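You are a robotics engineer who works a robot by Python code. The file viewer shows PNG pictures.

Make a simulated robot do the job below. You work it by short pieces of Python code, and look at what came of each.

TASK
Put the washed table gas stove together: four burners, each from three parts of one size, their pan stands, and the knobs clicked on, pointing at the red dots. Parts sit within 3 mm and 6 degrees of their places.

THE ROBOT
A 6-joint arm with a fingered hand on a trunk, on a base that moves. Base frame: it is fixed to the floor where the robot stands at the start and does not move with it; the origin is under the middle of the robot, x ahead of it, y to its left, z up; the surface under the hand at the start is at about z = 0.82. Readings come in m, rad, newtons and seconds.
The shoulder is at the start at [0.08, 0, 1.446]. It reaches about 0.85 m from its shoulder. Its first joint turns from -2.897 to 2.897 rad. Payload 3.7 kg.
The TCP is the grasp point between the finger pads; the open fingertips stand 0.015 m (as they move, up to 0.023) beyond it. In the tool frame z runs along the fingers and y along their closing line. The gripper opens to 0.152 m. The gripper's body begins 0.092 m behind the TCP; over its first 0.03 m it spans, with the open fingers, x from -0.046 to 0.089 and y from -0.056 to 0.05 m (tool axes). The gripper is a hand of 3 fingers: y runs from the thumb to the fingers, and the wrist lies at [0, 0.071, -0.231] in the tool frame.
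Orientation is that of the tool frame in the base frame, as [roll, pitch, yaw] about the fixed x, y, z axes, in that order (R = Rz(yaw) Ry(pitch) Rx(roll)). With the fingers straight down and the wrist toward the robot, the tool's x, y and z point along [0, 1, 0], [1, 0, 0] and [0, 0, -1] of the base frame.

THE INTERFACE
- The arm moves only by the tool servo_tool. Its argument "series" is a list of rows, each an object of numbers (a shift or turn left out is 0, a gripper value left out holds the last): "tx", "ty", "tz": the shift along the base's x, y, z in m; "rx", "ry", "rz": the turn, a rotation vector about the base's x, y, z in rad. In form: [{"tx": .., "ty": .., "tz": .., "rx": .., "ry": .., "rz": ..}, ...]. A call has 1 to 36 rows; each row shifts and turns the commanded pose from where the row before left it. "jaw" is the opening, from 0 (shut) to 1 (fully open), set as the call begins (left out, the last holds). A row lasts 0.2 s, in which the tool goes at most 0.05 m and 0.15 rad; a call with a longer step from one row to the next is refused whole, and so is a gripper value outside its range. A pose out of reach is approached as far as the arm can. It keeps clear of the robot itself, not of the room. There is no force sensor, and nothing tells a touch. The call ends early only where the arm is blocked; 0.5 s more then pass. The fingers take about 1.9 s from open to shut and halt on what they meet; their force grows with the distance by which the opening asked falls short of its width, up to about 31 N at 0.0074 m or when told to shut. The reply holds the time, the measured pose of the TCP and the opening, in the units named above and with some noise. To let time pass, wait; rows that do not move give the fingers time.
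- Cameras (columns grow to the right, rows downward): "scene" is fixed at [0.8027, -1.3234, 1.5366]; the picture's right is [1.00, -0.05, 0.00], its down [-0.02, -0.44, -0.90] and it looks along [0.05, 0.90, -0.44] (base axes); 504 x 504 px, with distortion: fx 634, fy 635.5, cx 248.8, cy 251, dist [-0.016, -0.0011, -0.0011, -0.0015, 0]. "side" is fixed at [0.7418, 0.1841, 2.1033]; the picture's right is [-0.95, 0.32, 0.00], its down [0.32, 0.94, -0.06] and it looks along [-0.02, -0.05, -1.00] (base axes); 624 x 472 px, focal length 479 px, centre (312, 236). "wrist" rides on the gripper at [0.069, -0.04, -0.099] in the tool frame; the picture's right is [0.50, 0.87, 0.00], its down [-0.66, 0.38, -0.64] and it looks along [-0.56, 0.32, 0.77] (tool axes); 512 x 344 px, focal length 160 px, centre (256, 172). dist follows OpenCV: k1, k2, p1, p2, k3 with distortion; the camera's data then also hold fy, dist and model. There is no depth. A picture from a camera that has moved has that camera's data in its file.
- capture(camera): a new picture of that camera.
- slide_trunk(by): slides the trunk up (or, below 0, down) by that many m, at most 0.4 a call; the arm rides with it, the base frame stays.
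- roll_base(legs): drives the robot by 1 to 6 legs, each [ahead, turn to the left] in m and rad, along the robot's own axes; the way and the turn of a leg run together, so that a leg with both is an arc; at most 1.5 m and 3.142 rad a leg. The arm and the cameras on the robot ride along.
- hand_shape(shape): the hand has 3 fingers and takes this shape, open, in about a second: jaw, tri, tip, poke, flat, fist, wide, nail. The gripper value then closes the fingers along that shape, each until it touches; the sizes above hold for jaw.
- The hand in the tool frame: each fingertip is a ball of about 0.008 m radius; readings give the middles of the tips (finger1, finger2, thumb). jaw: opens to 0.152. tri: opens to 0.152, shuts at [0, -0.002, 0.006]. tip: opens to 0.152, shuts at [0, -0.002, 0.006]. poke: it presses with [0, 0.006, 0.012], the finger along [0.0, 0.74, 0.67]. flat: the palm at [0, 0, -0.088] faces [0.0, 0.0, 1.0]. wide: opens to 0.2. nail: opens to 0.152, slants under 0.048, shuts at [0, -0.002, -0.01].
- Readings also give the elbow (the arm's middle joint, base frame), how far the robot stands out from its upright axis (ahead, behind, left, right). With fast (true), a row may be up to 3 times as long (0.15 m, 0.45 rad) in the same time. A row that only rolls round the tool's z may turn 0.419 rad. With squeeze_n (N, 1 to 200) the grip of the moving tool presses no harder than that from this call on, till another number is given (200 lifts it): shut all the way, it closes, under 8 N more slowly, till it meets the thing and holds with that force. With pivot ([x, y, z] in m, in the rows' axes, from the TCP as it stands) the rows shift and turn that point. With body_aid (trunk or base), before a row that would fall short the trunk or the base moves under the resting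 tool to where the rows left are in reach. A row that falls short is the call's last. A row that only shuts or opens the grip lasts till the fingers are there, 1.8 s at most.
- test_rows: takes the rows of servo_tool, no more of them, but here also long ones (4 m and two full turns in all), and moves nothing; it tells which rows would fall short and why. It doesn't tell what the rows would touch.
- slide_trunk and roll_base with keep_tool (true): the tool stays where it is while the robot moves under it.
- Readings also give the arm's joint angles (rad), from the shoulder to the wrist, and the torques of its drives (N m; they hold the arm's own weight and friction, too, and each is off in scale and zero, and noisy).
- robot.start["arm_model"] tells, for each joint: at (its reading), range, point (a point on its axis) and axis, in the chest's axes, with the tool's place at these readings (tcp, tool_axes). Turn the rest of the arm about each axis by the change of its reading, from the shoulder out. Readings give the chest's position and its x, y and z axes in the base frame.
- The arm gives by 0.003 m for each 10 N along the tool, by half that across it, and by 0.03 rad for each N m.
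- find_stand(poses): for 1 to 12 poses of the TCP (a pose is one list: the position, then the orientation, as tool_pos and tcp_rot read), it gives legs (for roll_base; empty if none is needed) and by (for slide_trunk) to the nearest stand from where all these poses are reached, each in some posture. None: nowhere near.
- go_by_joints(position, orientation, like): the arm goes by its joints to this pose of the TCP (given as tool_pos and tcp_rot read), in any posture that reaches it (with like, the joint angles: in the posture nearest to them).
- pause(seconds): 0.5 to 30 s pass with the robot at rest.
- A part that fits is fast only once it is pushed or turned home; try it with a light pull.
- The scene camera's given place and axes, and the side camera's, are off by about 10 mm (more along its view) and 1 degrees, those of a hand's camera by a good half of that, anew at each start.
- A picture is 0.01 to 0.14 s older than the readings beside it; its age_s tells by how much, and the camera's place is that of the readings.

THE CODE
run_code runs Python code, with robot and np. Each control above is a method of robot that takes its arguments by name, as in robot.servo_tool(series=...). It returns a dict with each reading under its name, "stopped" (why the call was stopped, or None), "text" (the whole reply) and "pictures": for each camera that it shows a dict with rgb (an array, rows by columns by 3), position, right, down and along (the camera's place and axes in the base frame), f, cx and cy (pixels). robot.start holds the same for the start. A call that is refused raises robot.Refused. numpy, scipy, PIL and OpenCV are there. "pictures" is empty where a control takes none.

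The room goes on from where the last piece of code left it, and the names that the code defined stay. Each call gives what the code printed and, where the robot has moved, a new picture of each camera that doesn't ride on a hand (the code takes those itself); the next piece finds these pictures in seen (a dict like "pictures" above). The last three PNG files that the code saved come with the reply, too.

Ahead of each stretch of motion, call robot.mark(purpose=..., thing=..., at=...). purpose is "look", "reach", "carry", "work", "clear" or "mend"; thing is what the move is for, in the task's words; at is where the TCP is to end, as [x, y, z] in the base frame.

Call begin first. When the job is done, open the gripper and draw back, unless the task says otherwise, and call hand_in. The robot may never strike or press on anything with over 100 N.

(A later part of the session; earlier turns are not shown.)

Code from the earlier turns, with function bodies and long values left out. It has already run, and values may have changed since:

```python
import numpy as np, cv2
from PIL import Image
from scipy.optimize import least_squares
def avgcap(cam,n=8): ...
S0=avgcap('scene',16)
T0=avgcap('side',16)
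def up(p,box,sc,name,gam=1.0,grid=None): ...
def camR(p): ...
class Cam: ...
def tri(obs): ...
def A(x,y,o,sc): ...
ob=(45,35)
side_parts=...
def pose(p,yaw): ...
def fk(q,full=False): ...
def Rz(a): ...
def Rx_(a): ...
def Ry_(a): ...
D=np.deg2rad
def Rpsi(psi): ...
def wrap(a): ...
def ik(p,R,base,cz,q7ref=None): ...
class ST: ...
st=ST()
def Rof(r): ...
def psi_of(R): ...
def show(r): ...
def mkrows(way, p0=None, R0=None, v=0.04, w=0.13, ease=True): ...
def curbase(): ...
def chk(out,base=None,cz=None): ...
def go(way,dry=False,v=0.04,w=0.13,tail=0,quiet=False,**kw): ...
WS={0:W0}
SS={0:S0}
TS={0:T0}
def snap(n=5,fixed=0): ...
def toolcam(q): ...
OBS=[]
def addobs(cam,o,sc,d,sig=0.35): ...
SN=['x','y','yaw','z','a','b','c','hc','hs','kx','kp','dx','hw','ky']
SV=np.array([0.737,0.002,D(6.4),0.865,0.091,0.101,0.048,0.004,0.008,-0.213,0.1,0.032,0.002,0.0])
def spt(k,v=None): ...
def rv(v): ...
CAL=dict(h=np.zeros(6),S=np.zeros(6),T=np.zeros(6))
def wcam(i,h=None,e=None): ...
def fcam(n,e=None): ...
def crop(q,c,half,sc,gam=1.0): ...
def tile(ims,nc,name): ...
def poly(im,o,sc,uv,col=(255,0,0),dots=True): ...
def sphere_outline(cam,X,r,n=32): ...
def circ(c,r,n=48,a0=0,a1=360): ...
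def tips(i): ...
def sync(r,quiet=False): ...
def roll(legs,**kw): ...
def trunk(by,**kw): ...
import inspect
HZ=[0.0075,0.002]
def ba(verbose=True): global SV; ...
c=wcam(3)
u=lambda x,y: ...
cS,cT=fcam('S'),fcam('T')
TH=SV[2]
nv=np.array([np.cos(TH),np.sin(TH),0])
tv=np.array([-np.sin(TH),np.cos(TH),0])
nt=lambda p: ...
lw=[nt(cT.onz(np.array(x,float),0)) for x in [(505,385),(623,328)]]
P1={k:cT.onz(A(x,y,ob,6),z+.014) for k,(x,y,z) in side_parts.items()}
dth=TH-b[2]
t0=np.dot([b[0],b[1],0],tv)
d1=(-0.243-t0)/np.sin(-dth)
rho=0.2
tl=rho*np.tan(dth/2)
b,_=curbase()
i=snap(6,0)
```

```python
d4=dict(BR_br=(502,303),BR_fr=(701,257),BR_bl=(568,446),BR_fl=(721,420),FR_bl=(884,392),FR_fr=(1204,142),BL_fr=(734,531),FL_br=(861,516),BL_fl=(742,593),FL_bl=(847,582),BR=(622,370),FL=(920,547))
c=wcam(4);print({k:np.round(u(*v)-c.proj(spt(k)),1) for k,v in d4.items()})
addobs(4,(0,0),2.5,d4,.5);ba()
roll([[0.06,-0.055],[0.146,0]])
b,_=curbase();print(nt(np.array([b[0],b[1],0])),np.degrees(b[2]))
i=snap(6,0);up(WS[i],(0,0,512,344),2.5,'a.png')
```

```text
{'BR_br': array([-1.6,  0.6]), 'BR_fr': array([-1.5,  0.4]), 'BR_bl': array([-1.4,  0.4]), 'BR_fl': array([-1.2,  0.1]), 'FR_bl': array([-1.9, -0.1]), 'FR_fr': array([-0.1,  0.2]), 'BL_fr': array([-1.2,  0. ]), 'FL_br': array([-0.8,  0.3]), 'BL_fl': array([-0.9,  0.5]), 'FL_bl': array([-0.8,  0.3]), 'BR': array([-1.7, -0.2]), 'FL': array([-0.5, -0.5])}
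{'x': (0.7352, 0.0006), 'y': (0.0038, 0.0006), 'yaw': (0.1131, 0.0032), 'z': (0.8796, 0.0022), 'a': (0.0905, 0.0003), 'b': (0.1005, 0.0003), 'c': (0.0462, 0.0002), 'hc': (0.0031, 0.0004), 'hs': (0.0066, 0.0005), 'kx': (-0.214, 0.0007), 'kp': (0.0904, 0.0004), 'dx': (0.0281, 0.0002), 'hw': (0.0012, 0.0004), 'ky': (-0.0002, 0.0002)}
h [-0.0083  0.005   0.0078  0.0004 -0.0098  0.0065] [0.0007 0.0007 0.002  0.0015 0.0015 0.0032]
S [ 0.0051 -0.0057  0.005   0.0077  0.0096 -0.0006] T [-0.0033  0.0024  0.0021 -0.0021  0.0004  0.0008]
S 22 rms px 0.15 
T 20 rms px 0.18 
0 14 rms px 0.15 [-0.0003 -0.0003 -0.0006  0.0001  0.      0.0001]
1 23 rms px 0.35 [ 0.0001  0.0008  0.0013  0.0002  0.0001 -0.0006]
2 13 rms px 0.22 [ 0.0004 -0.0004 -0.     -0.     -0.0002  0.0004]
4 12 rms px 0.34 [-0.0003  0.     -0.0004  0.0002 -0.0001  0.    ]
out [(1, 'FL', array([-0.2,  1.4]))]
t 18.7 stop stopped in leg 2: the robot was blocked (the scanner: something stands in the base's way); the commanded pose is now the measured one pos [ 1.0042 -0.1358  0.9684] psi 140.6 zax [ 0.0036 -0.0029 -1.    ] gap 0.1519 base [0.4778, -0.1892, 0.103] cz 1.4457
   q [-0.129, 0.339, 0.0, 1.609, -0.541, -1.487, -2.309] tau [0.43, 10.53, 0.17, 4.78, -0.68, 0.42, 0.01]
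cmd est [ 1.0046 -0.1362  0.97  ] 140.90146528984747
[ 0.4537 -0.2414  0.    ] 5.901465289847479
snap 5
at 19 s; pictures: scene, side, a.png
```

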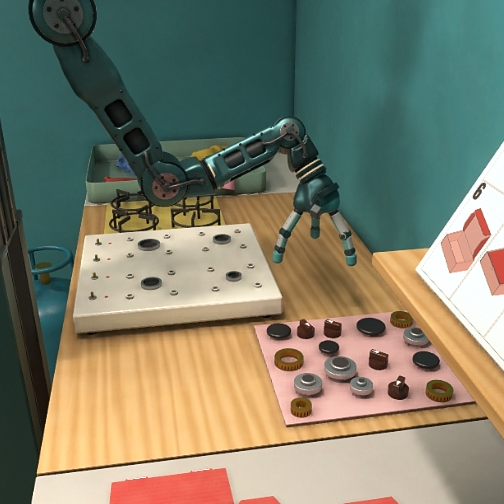

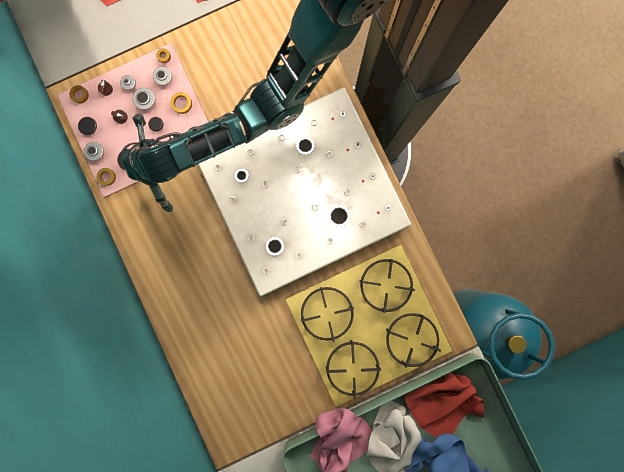

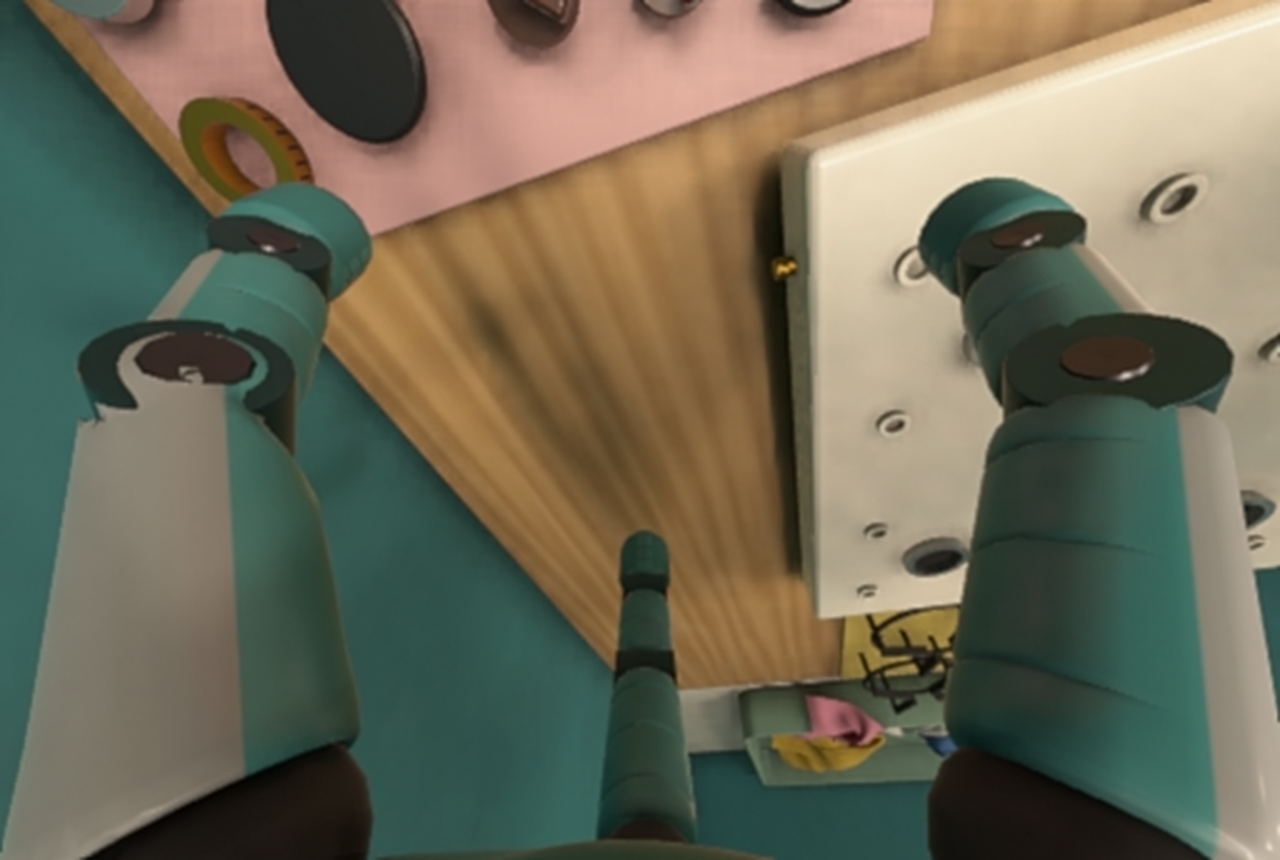

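```python
from scipy.ndimage import map_coordinates, gaussian_filter
addobs(5,(0,0),2.5,dict(BR_fr=(1178,196),BR_bl=(894,424),BL_br=(876,531),BL_bl=(868,593),BL=(937,558)),.5);ba(False)
print(SV,CAL['h'],CAL[5]);cS,cT=fcam('S'),fcam('T')
def samp(img,uv,order=1):
    return np.stack([map_coordinates(img[...,k],[uv[...,1]-.5,uv[...,0]-.5],order=order,mode='nearest') for k in range(3)],-1)
def rect(q,cam,c,half,res,gam=1.0):
    # top view, +x up-screen is not used: columns = +x, rows = -y
    n=int(round(2*half/res));g=(np.arange(n)+.5)*res-half
    X=np.stack(np.broadcast_arrays(c[0]+g[None,:],c[1]-g[:,None],c[2]),-1)
    a=samp(q['f32'],cam.proj(X),3);return Image.fromarray((255*(np.clip(a,0,255)/255)**gam).astype(np.uint8))
def edgepts(q,cam,X,N,rng=2.0,minc=6):
    # X: 3D points on a contour, N: outward 3D normals; returns subpixel edge points
    uv=cam.proj(X);T=np.cross([0,0,1.],N);tg=cam.proj(X+1e-4*T)-uv;tg/=np.linalg.norm(tg,axis=1,keepdims=True);n=np.stack([tg[:,1],-tg[:,0]],1)
    n*=np.sign(((cam.proj(X+1e-4*N)-uv)*n).sum(1))[:,None]
    ss=np.arange(-rng-.5,rng+.51,.1);pr=samp(q['f32'],uv[:,None]+ss[None,:,None]*n[:,None],3)
    g=np.linalg.norm(pr[:,10:]-pr[:,:-10],axis=2);s2=ss[5:-5];j=g.argmax(1);ok=(j>0)&(j<len(s2)-1)&(g.max(1)>minc)
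    return uv+s2[j][:,None]*n,n,ok
def arc(cam,c,r,part,n=40):
    a=np.degrees(np.arctan2(cam.pos[1]-c[1],cam.pos[0]-c[0]))
    a0,a1={'all':(0,360),'near':(a-80,a+80),'far':(a+95,a+265)}[part] if isinstance(part,str) else (a+part[0],a+part[1])
    X=circ(c,r,n,a0,a1);return X,(X-c)/r
def fitcirc(model,x0,free,prior=None,rngs=(2.5,1.5,1.2),ret=False):
    # model(x) -> list of (q,cam,centre,r,part)
    x=np.array(x0,float);free=list(free)
    for rng in rngs:
        E=[edgepts(q,cam,*arc(cam,np.array(c),r,pt),rng) for q,cam,c,r,pt in model(x)]
        def f(y):
            xx=x.copy();xx[free]=y
            o=[(((cam.proj(arc(cam,np.array(c),r,pt)[0])-e)*n).sum(1))[ok] for (q,cam,c,r,pt),(e,n,ok) in zip(model(xx),E)]
            return np.concatenate(o)
        o=least_squares(f,x[free],loss='soft_l1',f_scale=.3,x_scale=.001);x[free]=o.x
    return x,float(np.median(np.abs(o.fun)))
PART={}
ZC=0.8255
for k in ['ringL','ringM1','ringM2','ringS']:
    R0={'L':.029,'M':.0235,'S':.0185}[k[4]];p=P1[k]
    def m(x): return [(T0,cT,[x[0],x[1],x[2]],x[3],'far'),(T0,cT,[x[0],x[1],x[4]],x[3],'near'),(S0,cS,[x[0],x[1],x[2]],x[3],'far'),(S0,cS,[x[0],x[1],x[4]],x[3],'near')]
    p=cT.onz(A(*side_parts[k][:2],ob,6),.838)
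    x,e=fitcirc(m,[p[0],p[1],.841,R0,ZC],range(5));PART[k]=x;print(k,x,e)
for k in ['capL','capM1','capM2','capS']:
    R0={'L':.031,'M':.0255,'S':.0205}[k[3]]
    def m(x): return [(T0,cT,[x[0],x[1],x[2]],x[3],'far'),(T0,cT,[x[0],x[1],x[4]],x[3],'near'),(S0,cS,[x[0],x[1],x[2]],x[3],'far'),(S0,cS,[x[0],x[1],x[4]],x[3],'near')]
    p=cT.onz(A(*side_parts[k][:2],ob,6),.837)
    x,e=fitcirc(m,[p[0],p[1],.839,R0,.835],range(5));PART[k]=x;print(k,x,e)
for k in ['baseL','baseM1','baseM2','baseS']:
    R0={'L':.031,'M':.026,'S':.021}[k[4]]
    def m(x): return [(T0,cT,[x[0],x[1],x[2]],x[3],'far'),(T0,cT,[x[0],x[1],x[4]],x[3],'near'),(S0,cS,[x[0],x[1],x[2]],x[3],'far'),(S0,cS,[x[0],x[1],x[4]],x[3],'near')]
    p=cT.onz(A(*side_parts[k][:2],ob,6),.84)
    x,e=fitcirc(m,[p[0],p[1],.845,R0,.835],range(5));PART[k]=x;print(k,x,e)
for nm,Q,c in (('a.png',S0,cS),('b.png',T0,cT)):
    ims=[]
    for k,x in PART.items():
        im,o=crop(Q,c.proj([x[0],x[1],x[2]-.004]),20 if Q is S0 else 15,7 if Q is S0 else 9,.8);sc=7 if Q is S0 else 9
        poly(im,o,sc,c.proj(circ([x[0],x[1],x[2]],x[3])));poly(im,o,sc,c.proj(arc(c,np.array([x[0],x[1],x[4]]),x[3],'near',20)[0]),(0,255,0));ims.append(im)
    tile(ims,4,nm)
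```

```text
[ 0.735   0.0036  0.1119  0.88    0.0904  0.1003  0.0461  0.0031  0.0065 -0.2136  0.0902  0.028   0.0012 -0.0002] [-0.0083  0.0051  0.0077  0.0003 -0.0099  0.0077] [ 0.0003  0.0001 -0.0001  0.0001 -0.     -0.0001]
ringL [ 0.9311 -0.3386  0.8415  0.0271  0.8271] 0.09669731213063544
ringM1 [ 1.1852 -0.4508  0.8406  0.0229  0.8271] 0.19278998483696091
ringM2 [ 1.1836 -0.2126  0.8403  0.0229  0.8266] 0.1738552388585904
ringS [ 0.9364 -0.478   0.8413  0.0178  0.8273] 0.10933879393771284
capL [ 1.1127 -0.2363  0.8371  0.0297  0.8363] 0.10933907745551386
capM1 [ 1.1895 -0.3601  0.8381  0.0243  0.8325] 0.17489554568809795
capM2 [ 0.9219 -0.24    0.8378  0.0248  0.834 ] 0.09983938766540607
capS [ 1.0137 -0.3047  0.8379  0.0196  0.8339] 0.13394673772563637
baseL [ 1.0224 -0.3814  0.8478  0.0273  0.8317] 0.3466346301343198
baseM1 [ 0.9563 -0.4237  0.8479  0.023   0.8352] 0.19293223365721118
baseM2 [ 1.1929 -0.2883  0.8452  0.0237  0.8355] 0.27750223476912494
baseS [ 1.0491 -0.4368  0.8474  0.0185  0.8357] 0.29427392675642083
at 19 s; pictures: a.png, b.png
```

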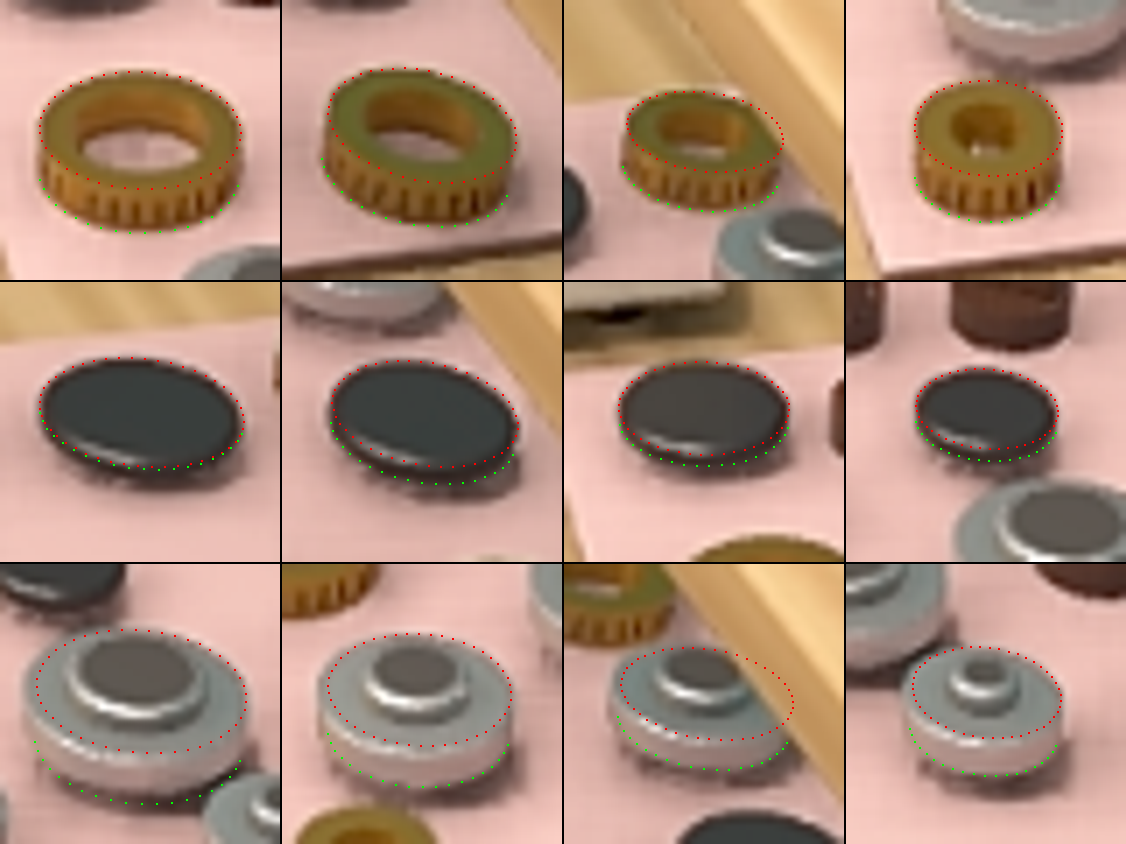

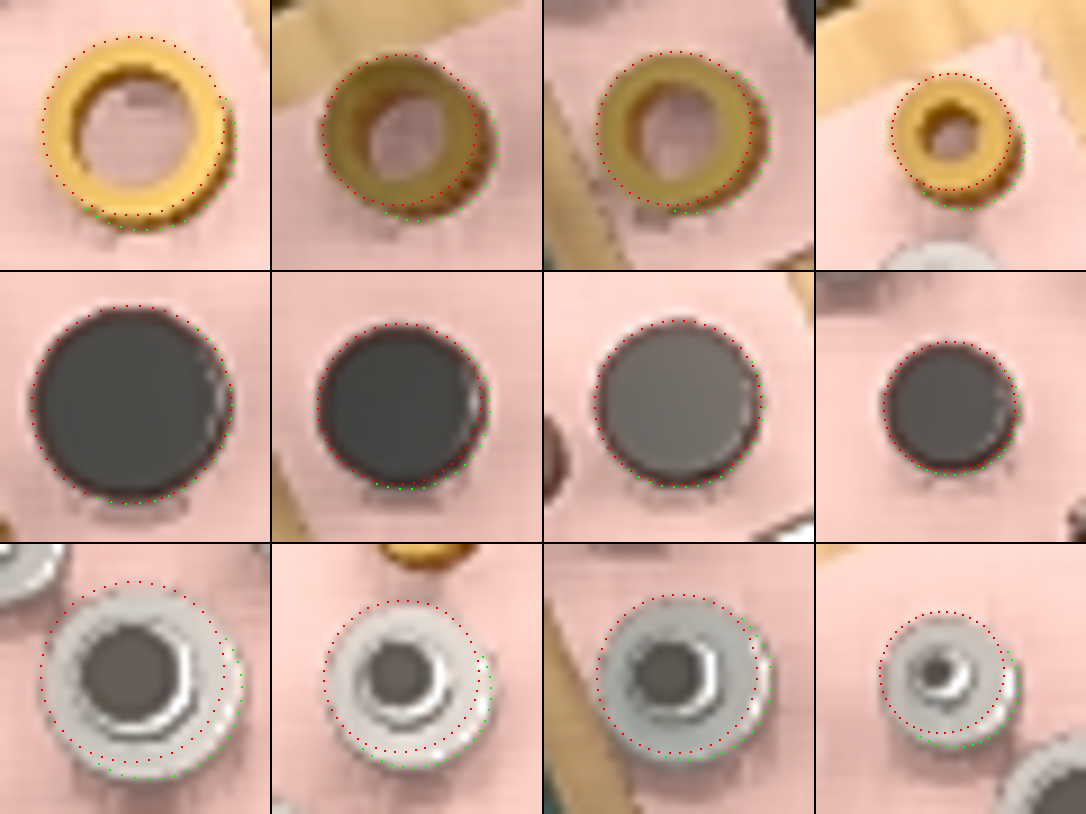

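```python
RAD={'baseL':.030,'baseM1':.025,'baseM2':.025,'baseS':.020,'ringL':.027,'ringM1':.0225,'ringM2':.0225,'ringS':.018,'capL':.030,'capM1':.025,'capM2':.025,'capS':.020}
POS={k:PART[k][:2].copy() for k in RAD}
# bases: use the dark disc on the boss (side camera) and the scene camera
for k,(a,b) in {'baseL':((478,334),(584,375)),'baseM1':((318,412),(698,236)),'baseS':((583,426),(490,277)),'baseM2':((857,180),(282,692))}.items():
    X,e=tri([(cS,A(*a,(245,295),5)),(cT,A(*b,ob,6))]);print(k,X,e);POS[k]=X[:2]
for k in 'ABCD':
    n='knob'+k;p=cT.onz(A(*side_parts[n][:2],ob,6)+np.array([.6,.4]),.836)
    def m(x): return [(T0,cT,[x[0],x[1],ZC+.0015],x[2],'near'),(S0,cS,[x[0],x[1],ZC+.0015],x[2],'near')]
    x,e=fitcirc(m,[p[0],p[1],.018],range(3));print(n,x,e);POS[n]=x[:2];RAD[n]=.018
LEFT=set(RAD)
def clear(k,psi,left,mg=.006):
    c=1;
    for a in (180,60,-60):
        d=np.array([np.cos(D(psi+a)),np.sin(D(psi+a))]);f=POS[k]+d*(RAD[k]+mg+.0105)
        c=min([c,1.2166-f@nv[:2]-.0105]+[np.linalg.norm(f-POS[j])-RAD[j]-.0105 for j in left if j!=k])
    return c
order=['baseL','ringL','capL','baseS','ringS','capS','baseM2','ringM2','capM1','baseM1','ringM1','capM2']
left=set(RAD);B,_=curbase()
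for k in order:
    s_=''
    for psi in range(90,181,10):
        czs=[cz for cz in np.arange(1.46,1.05,-.02) if (o:=ik([*POS[k],.845],Rpsi(psi),B,cz)) and o['d']<.598 and o['mar']>.1]
        s_+=' %d:%+3.0f/%s'%(psi,clear(k,psi,left)*1000,'%.2f'%czs[0] if czs else '----')
    print('%-7s'%k,s_);left.discard(k)
for k in ('FL','FR','BL','BR'):
    print(k,spt(k),[(psi,round(ik([*spt(k)[:2],.94],Rpsi(psi),B,1.4457)['mar'],2)) for psi in range(120,231,15)])
```

```text
baseL [ 1.022  -0.3785  0.8531] [array([ 0.2, -0.1]), array([ 0.2, -0. ])]
baseM1 [ 0.9557 -0.4218  0.8539] [array([-0.3,  0.1]), array([-0.2,  0. ])]
baseS [ 1.0485 -0.4347  0.8526] [array([ 0.1, -0. ]), array([ 0., -0.])]
baseM2 [ 1.1914 -0.2863  0.8524] [array([ 0.4, -0.1]), array([ 0.3, -0. ])]
knobA [ 1.1135 -0.4437  0.0177] 0.19373491759125838
knobB [ 1.0991 -0.3565  0.0177] 0.10295960463344618
knobC [ 0.9766 -0.2434  0.0177] 0.09752761578981037
knobD [ 1.0318 -0.2441  0.0178] 0.19457832457697088
baseL    90: -2/1.42 100: -9/1.44 110:-14/1.44 120:-14/1.46 130:-10/1.46 140: -3/1.46 150: -3/---- 160: -2/---- 170: +1/1.46 180: +6/1.46
ringL    90:+11/1.46 100: +8/1.46 110: +8/1.46 120:+10/1.46 130:+15/1.46 140:+21/1.46 150:+20/---- 160:+20/---- 170:+22/1.46 180:+21/1.46
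capL     90: -2/1.28 100: +3/1.32 110:+10/1.34 120: +7/1.36 130: +7/1.38 140:+10/1.40 150:+11/1.40 160:+13/1.40 170: +7/---- 180: +1/----
baseS    90:+15/1.36 100:+21/1.38 110:+22/1.38 120:+22/1.40 130:+17/1.42 140:+11/1.42 150: +6/---- 160: +2/---- 170: +1/1.42 180: +1/1.40
ringS    90: +5/1.46 100: -1/1.46 110: -6/1.46 120: -9/1.46 130:-11/1.46 140:-10/---- 150: -6/1.46 160: -2/1.46 170: +4/1.46 180:+10/1.46
capS     90:+15/1.44 100:+10/1.46 110: +5/1.46 120: +0/1.46 130: -2/1.46 140: -1/1.46 150: +2/1.46 160: +6/---- 170: +8/---- 180: +7/1.46
baseM2   90: -3/---- 100: -1/---- 110: +3/---- 120: +9/---- 130: +8/1.16 140: +3/1.20 150: +0/1.22 160: -0/1.24 170: +2/---- 180: +7/----
ringM2   90:+18/---- 100:+21/---- 110:+25/---- 120:+31/1.16 130:+32/1.20 140:+27/1.24 150:+22/1.26 160:+19/1.28 170:+16/---- 180:+15/----
capM1    90:+16/---- 100:+18/---- 110:+21/---- 120:+21/---- 130:+22/---- 140:+26/1.14 150:+31/1.16 160:+27/---- 170:+24/---- 180:+23/1.16
baseM1   90:+88/1.46 100:+90/1.46 110:+93/1.46 120:+98/1.46 130:+103/1.46 140:+98/1.46 150:+93/---- 160:+91/1.46 170:+89/1.46 180:+90/1.46
ringM1   90:+11/---- 100: +7/---- 110: +5/---- 120: +5/---- 130: +8/---- 140:+12/---- 150:+18/---- 160:+24/---- 170:+31/---- 180:+30/----
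capM2    90: +2/1.46 100: +9/1.46 110:+16/1.46 120:+19/1.46 130:+11/1.46 140: +4/1.46 150: -3/1.46 160: -9/1.46 170:-14/---- 180:-15/1.46
FL [0.6339 0.0932 0.8865] [(120, np.float64(-0.41)), (135, np.float64(-0.29)), (150, np.float64(-0.15)), (165, np.float64(-0.0)), (180, np.float64(0.15)), (195, np.float64(0.31)), (210, np.float64(0.45)), (225, np.float64(0.42))]
FR [ 0.6563 -0.1062  0.8865] [(120, np.float64(-0.2)), (135, np.float64(-0.05)), (150, np.float64(0.11)), (165, np.float64(0.16)), (180, np.float64(0.14)), (195, np.float64(0.12)), (210, np.float64(0.12)), (225, np.float64(0.12))]
BL [0.8136 0.1134 0.8865] [(120, np.float64(-0.07)), (135, np.float64(0.07)), (150, np.float64(0.21)), (165, np.float64(0.36)), (180, np.float64(0.5)), (195, np.float64(0.53)), (210, np.float64(0.25)), (225, np.float64(-0.06))]
BR [ 0.836  -0.086   0.8865] [(120, np.float64(0.11)), (135, np.float64(0.27)), (150, np.float64(0.43)), (165, np.float64(0.45)), (180, np.float64(0.27)), (195, np.float64(-0.05)), (210, np.float64(0.11)), (225, np.float64(0.41))]
at 19 s; pictures: none, as the robot has not moved
```

```python
def table(order,left):
    left=set(left);B,_=curbase()
    for k in order:
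        s_=''
        for psi in range(60,161,10):
            czs=[cz for cz in np.arange(1.46,1.05,-.02) if (o:=ik([*POS[k],.845],Rpsi(psi),B,cz)) and o['d']<.598 and o['mar']>.08 and o['q'][6]<0 and ((o2:=ik([*POS[k],.90],Rpsi(psi),B,cz))['mar']>0.03)]
            s_+=' %d:%+3.0f/%s'%(psi,clear(k,psi,left)*1000,'%.2f'%czs[0] if czs else '----')
        print('%-7s'%k,s_);left.discard(k)
table(['baseS','baseL','baseM1','baseM2','ringL','ringS','ringM2','ringM1','capL','capS','capM2','capM1'],RAD)
print()
table(['baseM1','ringM2','capM2','baseS','ringS','capS','baseL','ringL','capL','baseM2','ringM1','capM1'],RAD)
```

```text
baseS    60:-15/1.28 70:-12/1.30 80: -8/1.34 90: -2/1.36 100: +4/1.38 110:+10/1.38 120:+11/1.40 130: +4/1.42 140: -2/1.42 150: -8/---- 160:-12/----
baseL    60: +6/1.36 70: +6/1.38 80: +5/1.40 90: +8/1.42 100:+14/1.44 110:+18/1.44 120:+12/1.46 130: +5/1.46 140: +0/1.46 150: -3/1.46 160: -2/----
baseM1   60: -8/1.44 70:-11/1.46 80: -9/1.46 90: -4/1.46 100: +2/1.46 110: +9/1.46 120:+16/1.46 130:+21/1.46 140:+16/1.46 150:+11/---- 160: +4/----
baseM2   60: +7/---- 70: +1/---- 80: -2/---- 90: -3/---- 100: -1/---- 110: +3/---- 120: +9/---- 130: +8/1.16 140: +3/1.20 150: +0/1.22 160: -0/1.24
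ringL    60:+21/1.46 70:+17/1.46 80:+15/1.46 90:+16/1.46 100:+19/1.46 110:+24/1.46 120:+30/1.46 130:+27/1.46 140:+23/1.46 150:+20/---- 160:+20/----
ringS    60:+118/1.42 70:+117/1.44 80:+118/1.46 90:+120/1.46 100:+123/1.46 110:+126/1.46 120:+125/1.46 130:+125/1.46 140:+126/---- 150:+128/---- 160:+123/----
ringM2   60:+12/---- 70:+15/---- 80:+16/---- 90:+16/---- 100:+10/---- 110: +4/---- 120: -1/1.16 130: -4/1.20 140: -5/1.24 150: -3/1.26 160: +1/1.28
ringM1   60:+26/---- 70:+23/---- 80:+17/---- 90:+11/---- 100: +7/---- 110: +5/---- 120: +5/---- 130: +8/---- 140:+12/---- 150:+16/---- 160:+18/----
capL     60:+38/---- 70:+38/---- 80:+30/1.26 90:+23/1.28 100:+16/1.32 110:+10/1.34 120: +7/1.36 130: +7/1.38 140:+10/1.40 150:+15/1.40 160:+22/1.40
capS     60: +7/1.40 70: +7/1.42 80:+10/1.44 90:+15/1.44 100:+10/1.46 110: +5/1.46 120: +0/1.46 130: -2/1.46 140: -1/1.46 150: +2/1.46 160: +6/----
capM2    60:-15/1.46 70:-11/1.46 80: -5/1.46 90: +2/1.46 100: +9/1.46 110:+16/1.46 120:+19/1.46 130:+11/1.46 140: +4/1.46 150: -3/1.46 160: -9/1.46
capM1    60:+23/---- 70:+23/---- 80:+24/---- 90:+26/---- 100:+24/---- 110:+21/---- 120:+21/---- 130:+22/---- 140:+26/1.14 150:+31/1.16 160:+27/----

baseM1   60: -8/1.44 70:-11/1.46 80: -9/1.46 90: -4/1.46 100: -2/1.46 110: +1/1.46 120: +6/1.46 130:+12/1.46 140:+16/1.46 150:+11/---- 160: +4/----
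ringM2   60:+12/---- 70: +7/---- 80: +3/---- 90: +0/---- 100: -0/---- 110: +2/---- 120: -1/1.16 130: -4/1.20 140: -5/1.24 150: -3/1.26 160: +1/1.28
capM2    60:-15/1.46 70:-11/1.46 80: -5/1.46 90: +2/1.46 100: +9/1.46 110:+16/1.46 120:+19/1.46 130:+11/1.46 140: +4/1.46 150: -3/1.46 160: -9/1.46
baseS    60:-15/1.28 70:-12/1.30 80: -8/1.34 90: -2/1.36 100: +4/1.38 110:+10/1.38 120:+11/1.40 130: +4/1.42 140: -2/1.42 150: -8/---- 160:-12/----
ringS    60:+71/1.42 70:+66/1.44 80:+62/1.46 90:+59/1.46 100:+57/1.46 110:+56/1.46 120:+57/1.46 130:+59/1.46 140:+63/---- 150:+67/---- 160:+68/----
capS     60: +7/1.40 70: +4/1.42 80: +0/1.44 90: -2/1.44 100: -3/1.46 110: -1/1.46 120: +0/1.46 130: -2/1.46 140: -1/1.46 150: +2/1.46 160: +6/----
baseL    60: +9/1.36 70: +6/1.38 80: +5/1.40 90: +8/1.42 100:+14/1.44 110:+18/1.44 120:+22/1.46 130:+28/1.46 140:+36/1.46 150:+30/1.46 160:+22/----
ringL    60:+60/1.46 70:+59/1.46 80:+52/1.46 90:+45/1.46 100:+40/1.46 110:+36/1.46 120:+34/1.46 130:+34/1.46 140:+36/1.46 150:+40/---- 160:+46/----
capL     60:+24/---- 70:+31/---- 80:+30/1.26 90:+23/1.28 100:+16/1.32 110:+10/1.34 120: +7/1.36 130: +7/1.38 140:+10/1.40 150:+11/1.40 160:+13/1.40
baseM2   60: +7/---- 70: +1/---- 80: -2/---- 90: -3/---- 100: -1/---- 110: +3/---- 120: +9/---- 130:+15/1.16 140:+22/1.20 150:+21/1.22 160:+17/1.24
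ringM1   60:+26/---- 70:+23/---- 80:+17/---- 90:+11/---- 100: +7/---- 110: +5/---- 120: +5/---- 130: +8/---- 140:+12/---- 150:+16/---- 160:+18/----
capM1    60:+23/---- 70:+23/---- 80:+24/---- 90:+26/---- 100:+24/---- 110:+21/---- 120:+21/---- 130:+22/---- 140:+26/1.14 150:+31/1.16 160:+27/----
at 19 s; pictures: none, as the robot has not moved
```

```python
st.p=np.array([1.0044,-0.136,0.9688]);st.R=Rof(st.r)
robot.mark(purpose='reach',thing='small burner base',at=[*map(float,POS['baseS']),0.85])
trunk(-0.06)
way=[([*POS['baseS'],0.895],Rpsi(115))]
print(chk(mkrows(way)[1]))
r=go(way,jaw=0.052/0.152);print(r['fingertips'])
i=snap(6,0);up(WS[i],(0,0,512,344),2.5,'a.png')
```

```text
t 20.0 stop None pos [ 1.0042 -0.1354  0.9089] psi 140.6 zax [ 0.0036 -0.0029 -1.    ] gap 0.1519 base [0.4778, -0.1892, 0.103] cz 1.3851
   q [-0.129, 0.34, 0.0, 1.611, -0.541, -1.489, -2.309] tau [0.21, 10.24, -0.21, 4.31, -0.75, 0.49, 0.02]
cmd est [ 1.0044 -0.136   0.9088]
n=9 minmargin 0.53 elbowz 1.075 maxdq 0.14 dmax 0.562
t 22.4 stop None pos [ 1.047  -0.435   0.8955] psi 115.2 zax [ 0.0007  0.001  -1.    ] gap 0.0501 base [0.4778, -0.1892, 0.103] cz 1.3851
   q [0.492, 0.649, 0.0, 1.019, -0.49, -1.164, -2.323] tau [0.19, 13.63, -0.37, 4.83, -0.66, 0.48, 0.04]
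[[0.0289, 0.0177, 0.0062], [-0.0284, 0.0164, 0.0064], [0.0001, -0.0336, 0.0054]]
snap 6
at 22 s; pictures: scene, side, a.png
```

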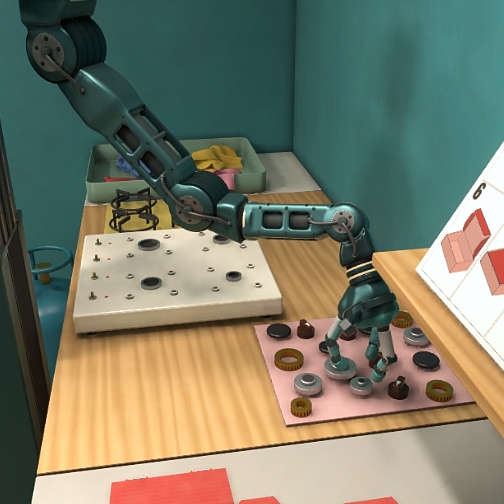

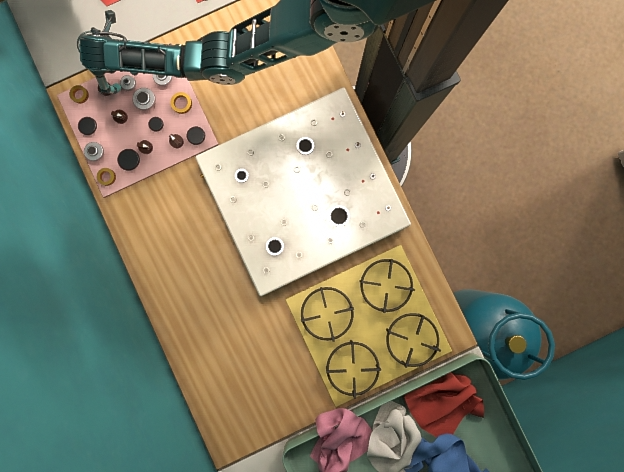

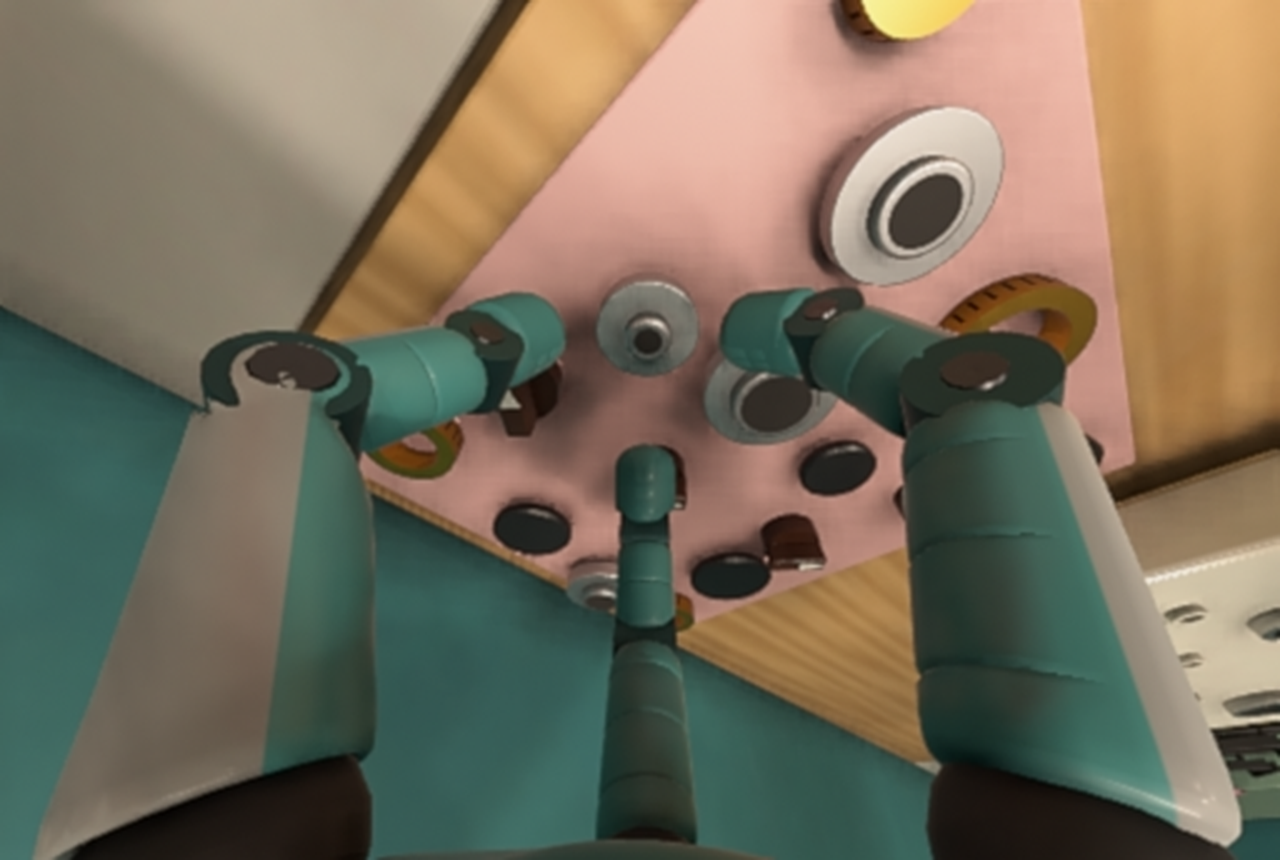

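```python
def overlay(i,circs,c0,half,sc,name=None,gam=.8,cam=None):
    c=wcam(i) if cam is None else cam;im,o=crop(WS[i],c.proj(np.array(c0)),half,sc,gam)
    for j,(cc,r) in enumerate(circs): poly(im,o,sc,c.proj(circ(cc,r,60)),[(255,0,0),(0,255,0),(0,128,255),(255,255,0),(255,0,255)][j%5])
    if name: im.save(name)
    return im
c=wcam(6);ims=[]
for k,rb in (('baseS',.0055),('baseM1',.010)):
    m=lambda x:[(WS[6],c,[x[0],x[1],.8535],x[2],'all')]
    x,e=fitcirc(m,[*POS[k],rb],range(3),rngs=(3,2,1.2));print(k,'dark',x,e,x[:2]-POS[k])
    m=lambda y:[(WS[6],c,[x[0],x[1],y[0]],y[1],(40,320))]
    y,e=fitcirc(m,[.846,RAD[k]],range(2),rngs=(3,2,1.2));print('disc',y,e)
    ims.append(overlay(6,[([x[0],x[1],.8535],x[2]),([x[0],x[1],y[0]],y[1]),([x[0],x[1],.835],RAD[k]),([x[0],x[1],y[0]],x[2]+.003)],[x[0],x[1],.845],45,6))
tile(ims,2,'a.png')
for k in ('capM1','capS','capL'):
    m=lambda x:[(WS[6],c,[x[0],x[1],.838],RAD[k],'far'),(WS[6],c,[x[0],x[1],.835],RAD[k],'near')]
    x,e=fitcirc(m,[*POS[k]],range(2));print(k,x-POS[k],e)
print(st.p,WS[6]['tool_pos'])
```

```text
baseS dark [ 1.0474 -0.4337  0.007 ] 0.28897586249866847 [-0.0011  0.001 ]
disc [0.8515 0.019 ] 0.3499746983022352
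baseM1 dark [ 0.9553 -0.4215  0.0111] 0.28887849900899915 [-0.0004  0.0003]
disc [0.8487 0.0243] 0.6797579437934913
capM1 [-0.0006  0.0042] 0.22668455908432306
capS [-0.0011  0.0034] 0.19803763244413744
capL [-0.0012  0.0042] 0.22401168365111723
[ 1.0485 -0.4347  0.895 ] [ 1.047  -0.435   0.8955]
at 22 s; pictures: a.png
```

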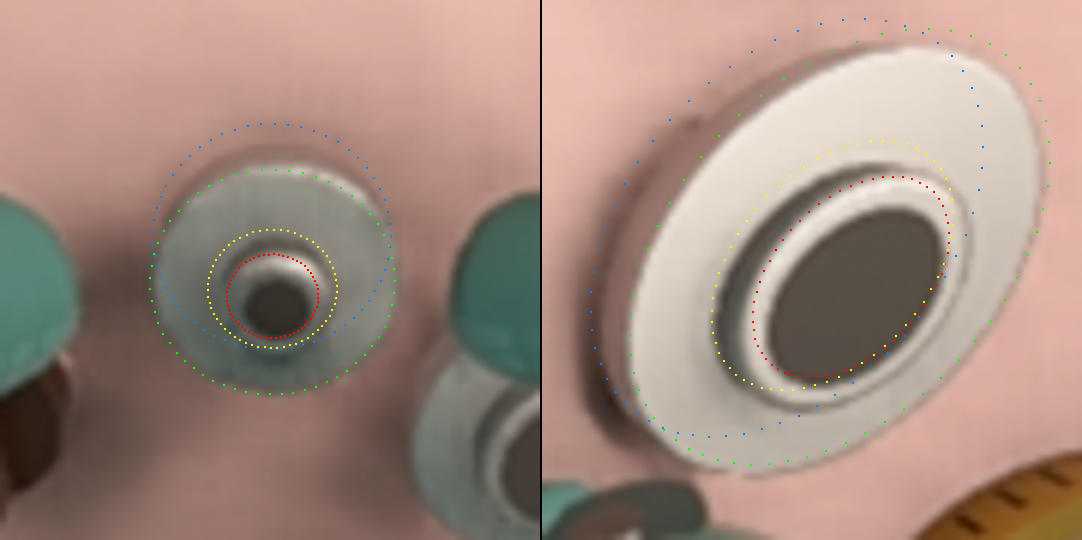

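```python
from scipy.ndimage import label
def getpic(c): return S0 if c=='S' else T0 if c=='T' else WS[c]
def getcam(c): return fcam(c) if isinstance(c,str) else wcam(c)
def blob(q,cam,c,r,ch=0,out=1.35,sign=-1,its=3):
    # centre of a dark (sign -1) disc lying on the plane z=c[2]; returns centre, radius, roundness
    c=np.array(c,float)
    for it in range(its):
        g=np.linspace(-1.7*r,1.7*r,121);X=np.stack(np.broadcast_arrays(c[0]+g[None,:],c[1]+g[:,None],c[2]),-1)
        a=samp(q['f32'],cam.proj(X),1);a=a[...,ch] if np.ndim(ch)==0 else a@np.array(ch,float);rr=np.hypot(g[None,:],g[:,None])
        ins=np.median(a[rr<.5*r]);ou=np.median(a[(rr>(out-.1)*r)&(rr<(out+.1)*r)]);m=(a-(ins+ou)/2)*sign>0
        lb,_=label(m);m=lb==lb[60,60]
        if lb[60,60]==0: return None
        cn=max(cv2.findContours(m.astype(np.uint8),cv2.RETR_EXTERNAL,cv2.CHAIN_APPROX_NONE)[0],key=len)[:,0]
        P=np.stack([g[cn[:,0]],g[cn[:,1]]],1)
        o=least_squares(lambda y:(np.hypot(P[:,0]-y[0],P[:,1]-y[1])-y[2])/r,[0,0,r],loss='cauchy',f_scale=.03,x_scale=r)
        c[:2]+=o.x[:2]
    return c,o.x[2]+(g[1]-g[0])/2,float(np.median(np.abs(o.fun)))
FP={}
RB={'baseL':.0145,'baseM1':.0095,'baseM2':.0095,'baseS':.005}
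for k in RB: FP[k]=np.r_[POS[k],.8535]
for k in ('capL','capM1','capM2','capS'): FP[k]=np.r_[POS[k],.836]
vis={'S':list(FP),'T':list(FP),6:['baseS','baseM1','baseL','capM1','capS','capL'],5:['capL']}
for cn,ks in vis.items():
    for k in ks:
        if cn=='S' and k=='baseM2': continue
        b=blob(getpic(cn),getcam(cn),FP[k],RB.get(k,RAD[k]),out=1.2 if k in RB else 1.35)
        print(cn,k,(b[0]-FP[k])[:2]*1000,round(b[1]*1000,1),round(b[2],3))
        OBS.append([cn,k,getcam(cn).proj(b[0]),.3 if k in RB else .5])
FP['pk0']=np.array([.8727,-.2013,.827]);FP['pk1']=np.array([.9075,-.5089,.827])
addobs('S',(245,295),5,dict(pk0=(46,153),pk1=(207,652)),.6);addobs('T',ob,6,dict(pk0=(1040,655),pk1=(755,52)),.6)
addobs(4,(0,0),2.5,dict(pk0=(510,90)),.6);addobs(5,(0,0),2.5,dict(pk0=(931,37)),.6);addobs(6,(0,0),2.5,dict(pk0=(1134,462),BR_fr=(1187,616),BR_br=(1186,661)),.6)
OBS=[o for o in OBS if not(o[0]==6 and o[1][:2]=='BR')]
def ba(verbose=True,last=None):
    global SV
    ids=sorted({o[0] for o in OBS if not isinstance(o[0],str)});fk_=list(FP)
    x0=np.r_[SV,CAL['h'],CAL['S'],CAL['T'],np.concatenate([CAL.get(i,np.zeros(6)) for i in ids]),np.concatenate([FP[k] for k in fk_])];n=len(SV);m=n+18+6*len(ids)
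    names=sorted({o[1] for o in OBS});G={}
    for j,o in enumerate(OBS): G.setdefault(o[0],[]).append(j)
    UV=np.array([o[2] for o in OBS]);SG=np.array([o[3] for o in OBS])[:,None];IX=np.array([names.index(o[1]) for o in OBS])
    def f(x,det=False):
        v=x[:n];h=x[n:n+6];cams={'S':fcam('S',x[n+6:n+12]),'T':fcam('T',x[n+12:n+18])}
        for j,i in enumerate(ids): cams[i]=wcam(i,h,x[n+18+6*j:n+24+6*j])
        F={k:x[m+3*j:m+3*j+3] for j,k in enumerate(fk_)}
        P=np.array([F[k] if k in F else spt(k,v) for k in names]);r=np.zeros((len(OBS),2))
        for c,js in G.items(): r[js]=(cams[c].proj(P[IX[js]])-UV[js])/SG[js]
        if det: return r
        zb=np.array([F[k][2] for k in F if k[:4]=='base']);zc=np.array([F[k][2] for k in F if k[:3]=='cap'])
        pr=[(zb-zb.mean())/.0002,(zc-zc.mean())/.0002,[(F['pk0'][2]-F['pk1'][2])/.0003],(h-np.r_[0,0,HZ[0],0,0,0])/np.r_[.008,.008,HZ[1],[.01]*3],x[n+6:n+18]/np.tile(np.r_[[.01]*3,[.017]*3],2),x[n+18:m]/np.tile(np.r_[[.0008]*3,[.001]*3],len(ids))]
        return np.r_[r.ravel(),np.concatenate(pr)]
    o=least_squares(f,x0,loss='soft_l1',f_scale=1.5,x_scale=0.001,max_nfev=40);x=o.x
    sd=np.sqrt(np.diag(np.linalg.inv(o.jac.T@o.jac)))
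    SV=x[:n].copy();CAL['h']=x[n:n+6];CAL['S']=x[n+6:n+12];CAL['T']=x[n+12:n+18]
    for j,i in enumerate(ids): CAL[i]=x[n+18+6*j:n+24+6*j]
    for j,k in enumerate(fk_): FP[k]=x[m+3*j:m+3*j+3].copy()
    r=f(x,True)
    if verbose:
        print(' '.join('%s %.4f'%(k,a) for k,a in zip(SN,SV)));print('h',CAL['h'],sd[n:n+6]);print('S',CAL['S'],'T',CAL['T'])
        for c in (['S','T']+ids)[-(last or 99):]:
            js=G[c];print(c,len(js),'rms px %.2f'%np.sqrt(np.mean((r[js]*SG[js])**2)),CAL[c]*1000 if not isinstance(c,str) else '')
        print('out',[(OBS[j][0],OBS[j][1],np.round(r[j]*OBS[j][3],1)) for j in range(len(OBS)) if np.abs(r[j]).max()>2.5])
ba();print(FP)
```

```text
S baseL [-0.4871 -1.7979] 15.2 0.014
S baseM1 [-0.3272 -1.5597] 10.2 0.015
S baseS [-0.0875 -1.9775] 5.0 0.033
S capL [ 2.3431 -5.6568] 35.5 0.055
S capM1 [-1.0531 -0.2608] 26.8 0.067
S capM2 [-0.2319 -0.1902] 26.6 0.078
S capS [-0.1327 -0.1839] 21.6 0.094
T baseL [ 0.4225 -0.1757] 14.6 0.015
T baseM1 [ 0.4222 -0.0105] 9.8 0.023
T baseM2 [1.4622 0.3775] 9.8 0.027
T baseS [0.9336 0.2471] 4.2 0.022
T capL [0.5958 0.4695] 29.9 0.014
T capM1 [0.8073 0.9099] 25.5 0.016
T capM2 [0.6439 0.9441] 25.8 0.019
T capS [0.5363 0.5636] 20.5 0.02
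6 baseS [-0.2811  3.2323] 5.1 0.016
6 baseM1 [-0.5086  3.0958] 10.2 0.007
6 baseL [-1.0995  2.8304] 14.5 0.364
6 capM1 [-0.46    4.1854] 27.5 0.066
6 capS [-0.5953  4.5716] 21.2 0.052
6 capL [-9.26    6.2926] 38.0 0.13
5 capL [-0.9418  1.6005] 30.7 0.035
x 0.7346 y 0.0039 yaw 0.1135 z 0.8806 a 0.0901 b 0.1000 c 0.0460 hc 0.0032 hs 0.0066 kx -0.2129 kp 0.0899 dx 0.0279 hw 0.0012 ky -0.0001
h [-0.0087  0.0052  0.0076 -0.0002 -0.0101  0.0063] [0.0007 0.0007 0.0019 0.0014 0.0014 0.0018]
S [0.0049 0.0022 0.0045 0.0065 0.0084 0.0007] T [-0.0006 -0.0006 -0.0025 -0.0003  0.0032  0.0013]
S 31 rms px 0.32 
T 30 rms px 0.18 
0 14 rms px 0.16 [-0.115  -0.098  -0.5361  0.1674  0.0604  0.2068]
1 23 rms px 0.34 [ 0.0544  0.6164  1.34    0.0702  0.1435 -0.516 ]
2 13 rms px 0.22 [ 0.8217 -0.7321 -0.0713 -0.0883 -0.2477  0.4461]
4 13 rms px 0.32 [-1.1522  0.407  -0.3949  0.2373 -0.0359  0.1095]
5 7 rms px 0.37 [-0.0332  0.3541  0.1826  0.1514  0.0752 -0.1045]
6 7 rms px 1.30 [ 0.2245 -0.634  -0.1519 -0.002  -0.0059 -0.2081]
out [(1, 'FL', array([-0.2,  1.3])), ('S', 'capL', array([-1.9, -1. ])), (6, 'capL', array([-4.8,  0.5]))]
{'baseL': array([ 1.0214, -0.3761,  0.8537]), 'baseM1': array([ 0.9557, -0.4192,  0.8537]), 'baseM2': array([ 1.191 , -0.2835,  0.8537]), 'baseS': array([ 1.0486, -0.4318,  0.8536]), 'capL': array([ 1.1115, -0.2339,  0.8363]), 'capM1': array([ 1.1884, -0.3562,  0.8364]), 'capM2': array([ 0.9215, -0.2373,  0.8364]), 'capS': array([ 1.0133, -0.3011,  0.8364]), 'pk0': array([ 0.873 , -0.1991,  0.8268]), 'pk1': array([ 0.9081, -0.5067,  0.8267])}
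at 22 s; pictures: none, as the robot has not moved
```

```python
OBS=[o for o in OBS if not(o[1]=='capL' and o[0] in('S',6)) and not (o[1]=='baseL' and o[0]==6)];ba(False)
for k in FP:
    if k in POS: POS[k]=FP[k][:2].copy()
def est(i): return WS[i]['tool_pos']+CAL.get(i,np.zeros(6))[:3]
d=np.r_[POS['baseS'],0.847]-est(6);print(d)
p1=st.p+d
go([(p1+[0,0,.022],None),(p1,None)],v=[.02,.012])
def grip(jaw=0.0,n=12,quiet=False):
    r=robot.servo_tool(series=[dict(tx=0.0)],jaw=jaw,squeeze_n=n);sync(r,quiet);print('tips',r['fingertips'],'gap',r['finger_gap']);return r
grip()
i=snap(6,3);up(WS[i],(156,70,356,230),5,'a.png',.8)
im,o=crop(SS[i],fcam('S').proj(np.r_[POS['baseS'],.845]),40,10,.8)
for X in tips(i): poly(im,o,10,sphere_outline(fcam('S'),X,.008))
im.save('b.png')
```

```text
[ 0.0014  0.0038 -0.0482]
t 24.0 stop None pos [ 1.0496 -0.431   0.8473] psi 115.2 zax [-0.0002 -0.0019 -1.    ] gap 0.0501 base [0.4778, -0.1892, 0.103] cz 1.3851
   q [0.48, 0.682, 0.0, 0.775, -0.555, -0.986, -2.19] tau [-0.16, 13.92, -0.05, 4.84, -0.68, 0.35, -0.04]
t 25.1 stop None pos [ 1.0496 -0.4307  0.8471] psi 115.2 zax [-0.0002 -0.0019 -1.    ] gap 0.0345 base [0.4778, -0.1892, 0.103] cz 1.3851
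   q [0.48, 0.682, 0.0, 0.777, -0.555, -0.986, -2.19] tau [0.34, 13.67, -0.55, 4.34, -0.72, 0.42, -0.02]
tips [[0.024, 0.0128, 0.0073], [-0.0204, 0.0116, 0.0058], [-0.0002, -0.0274, 0.0054]] gap 0.0345
snap 7
at 25 s; pictures: scene, side, a.png, b.png
```

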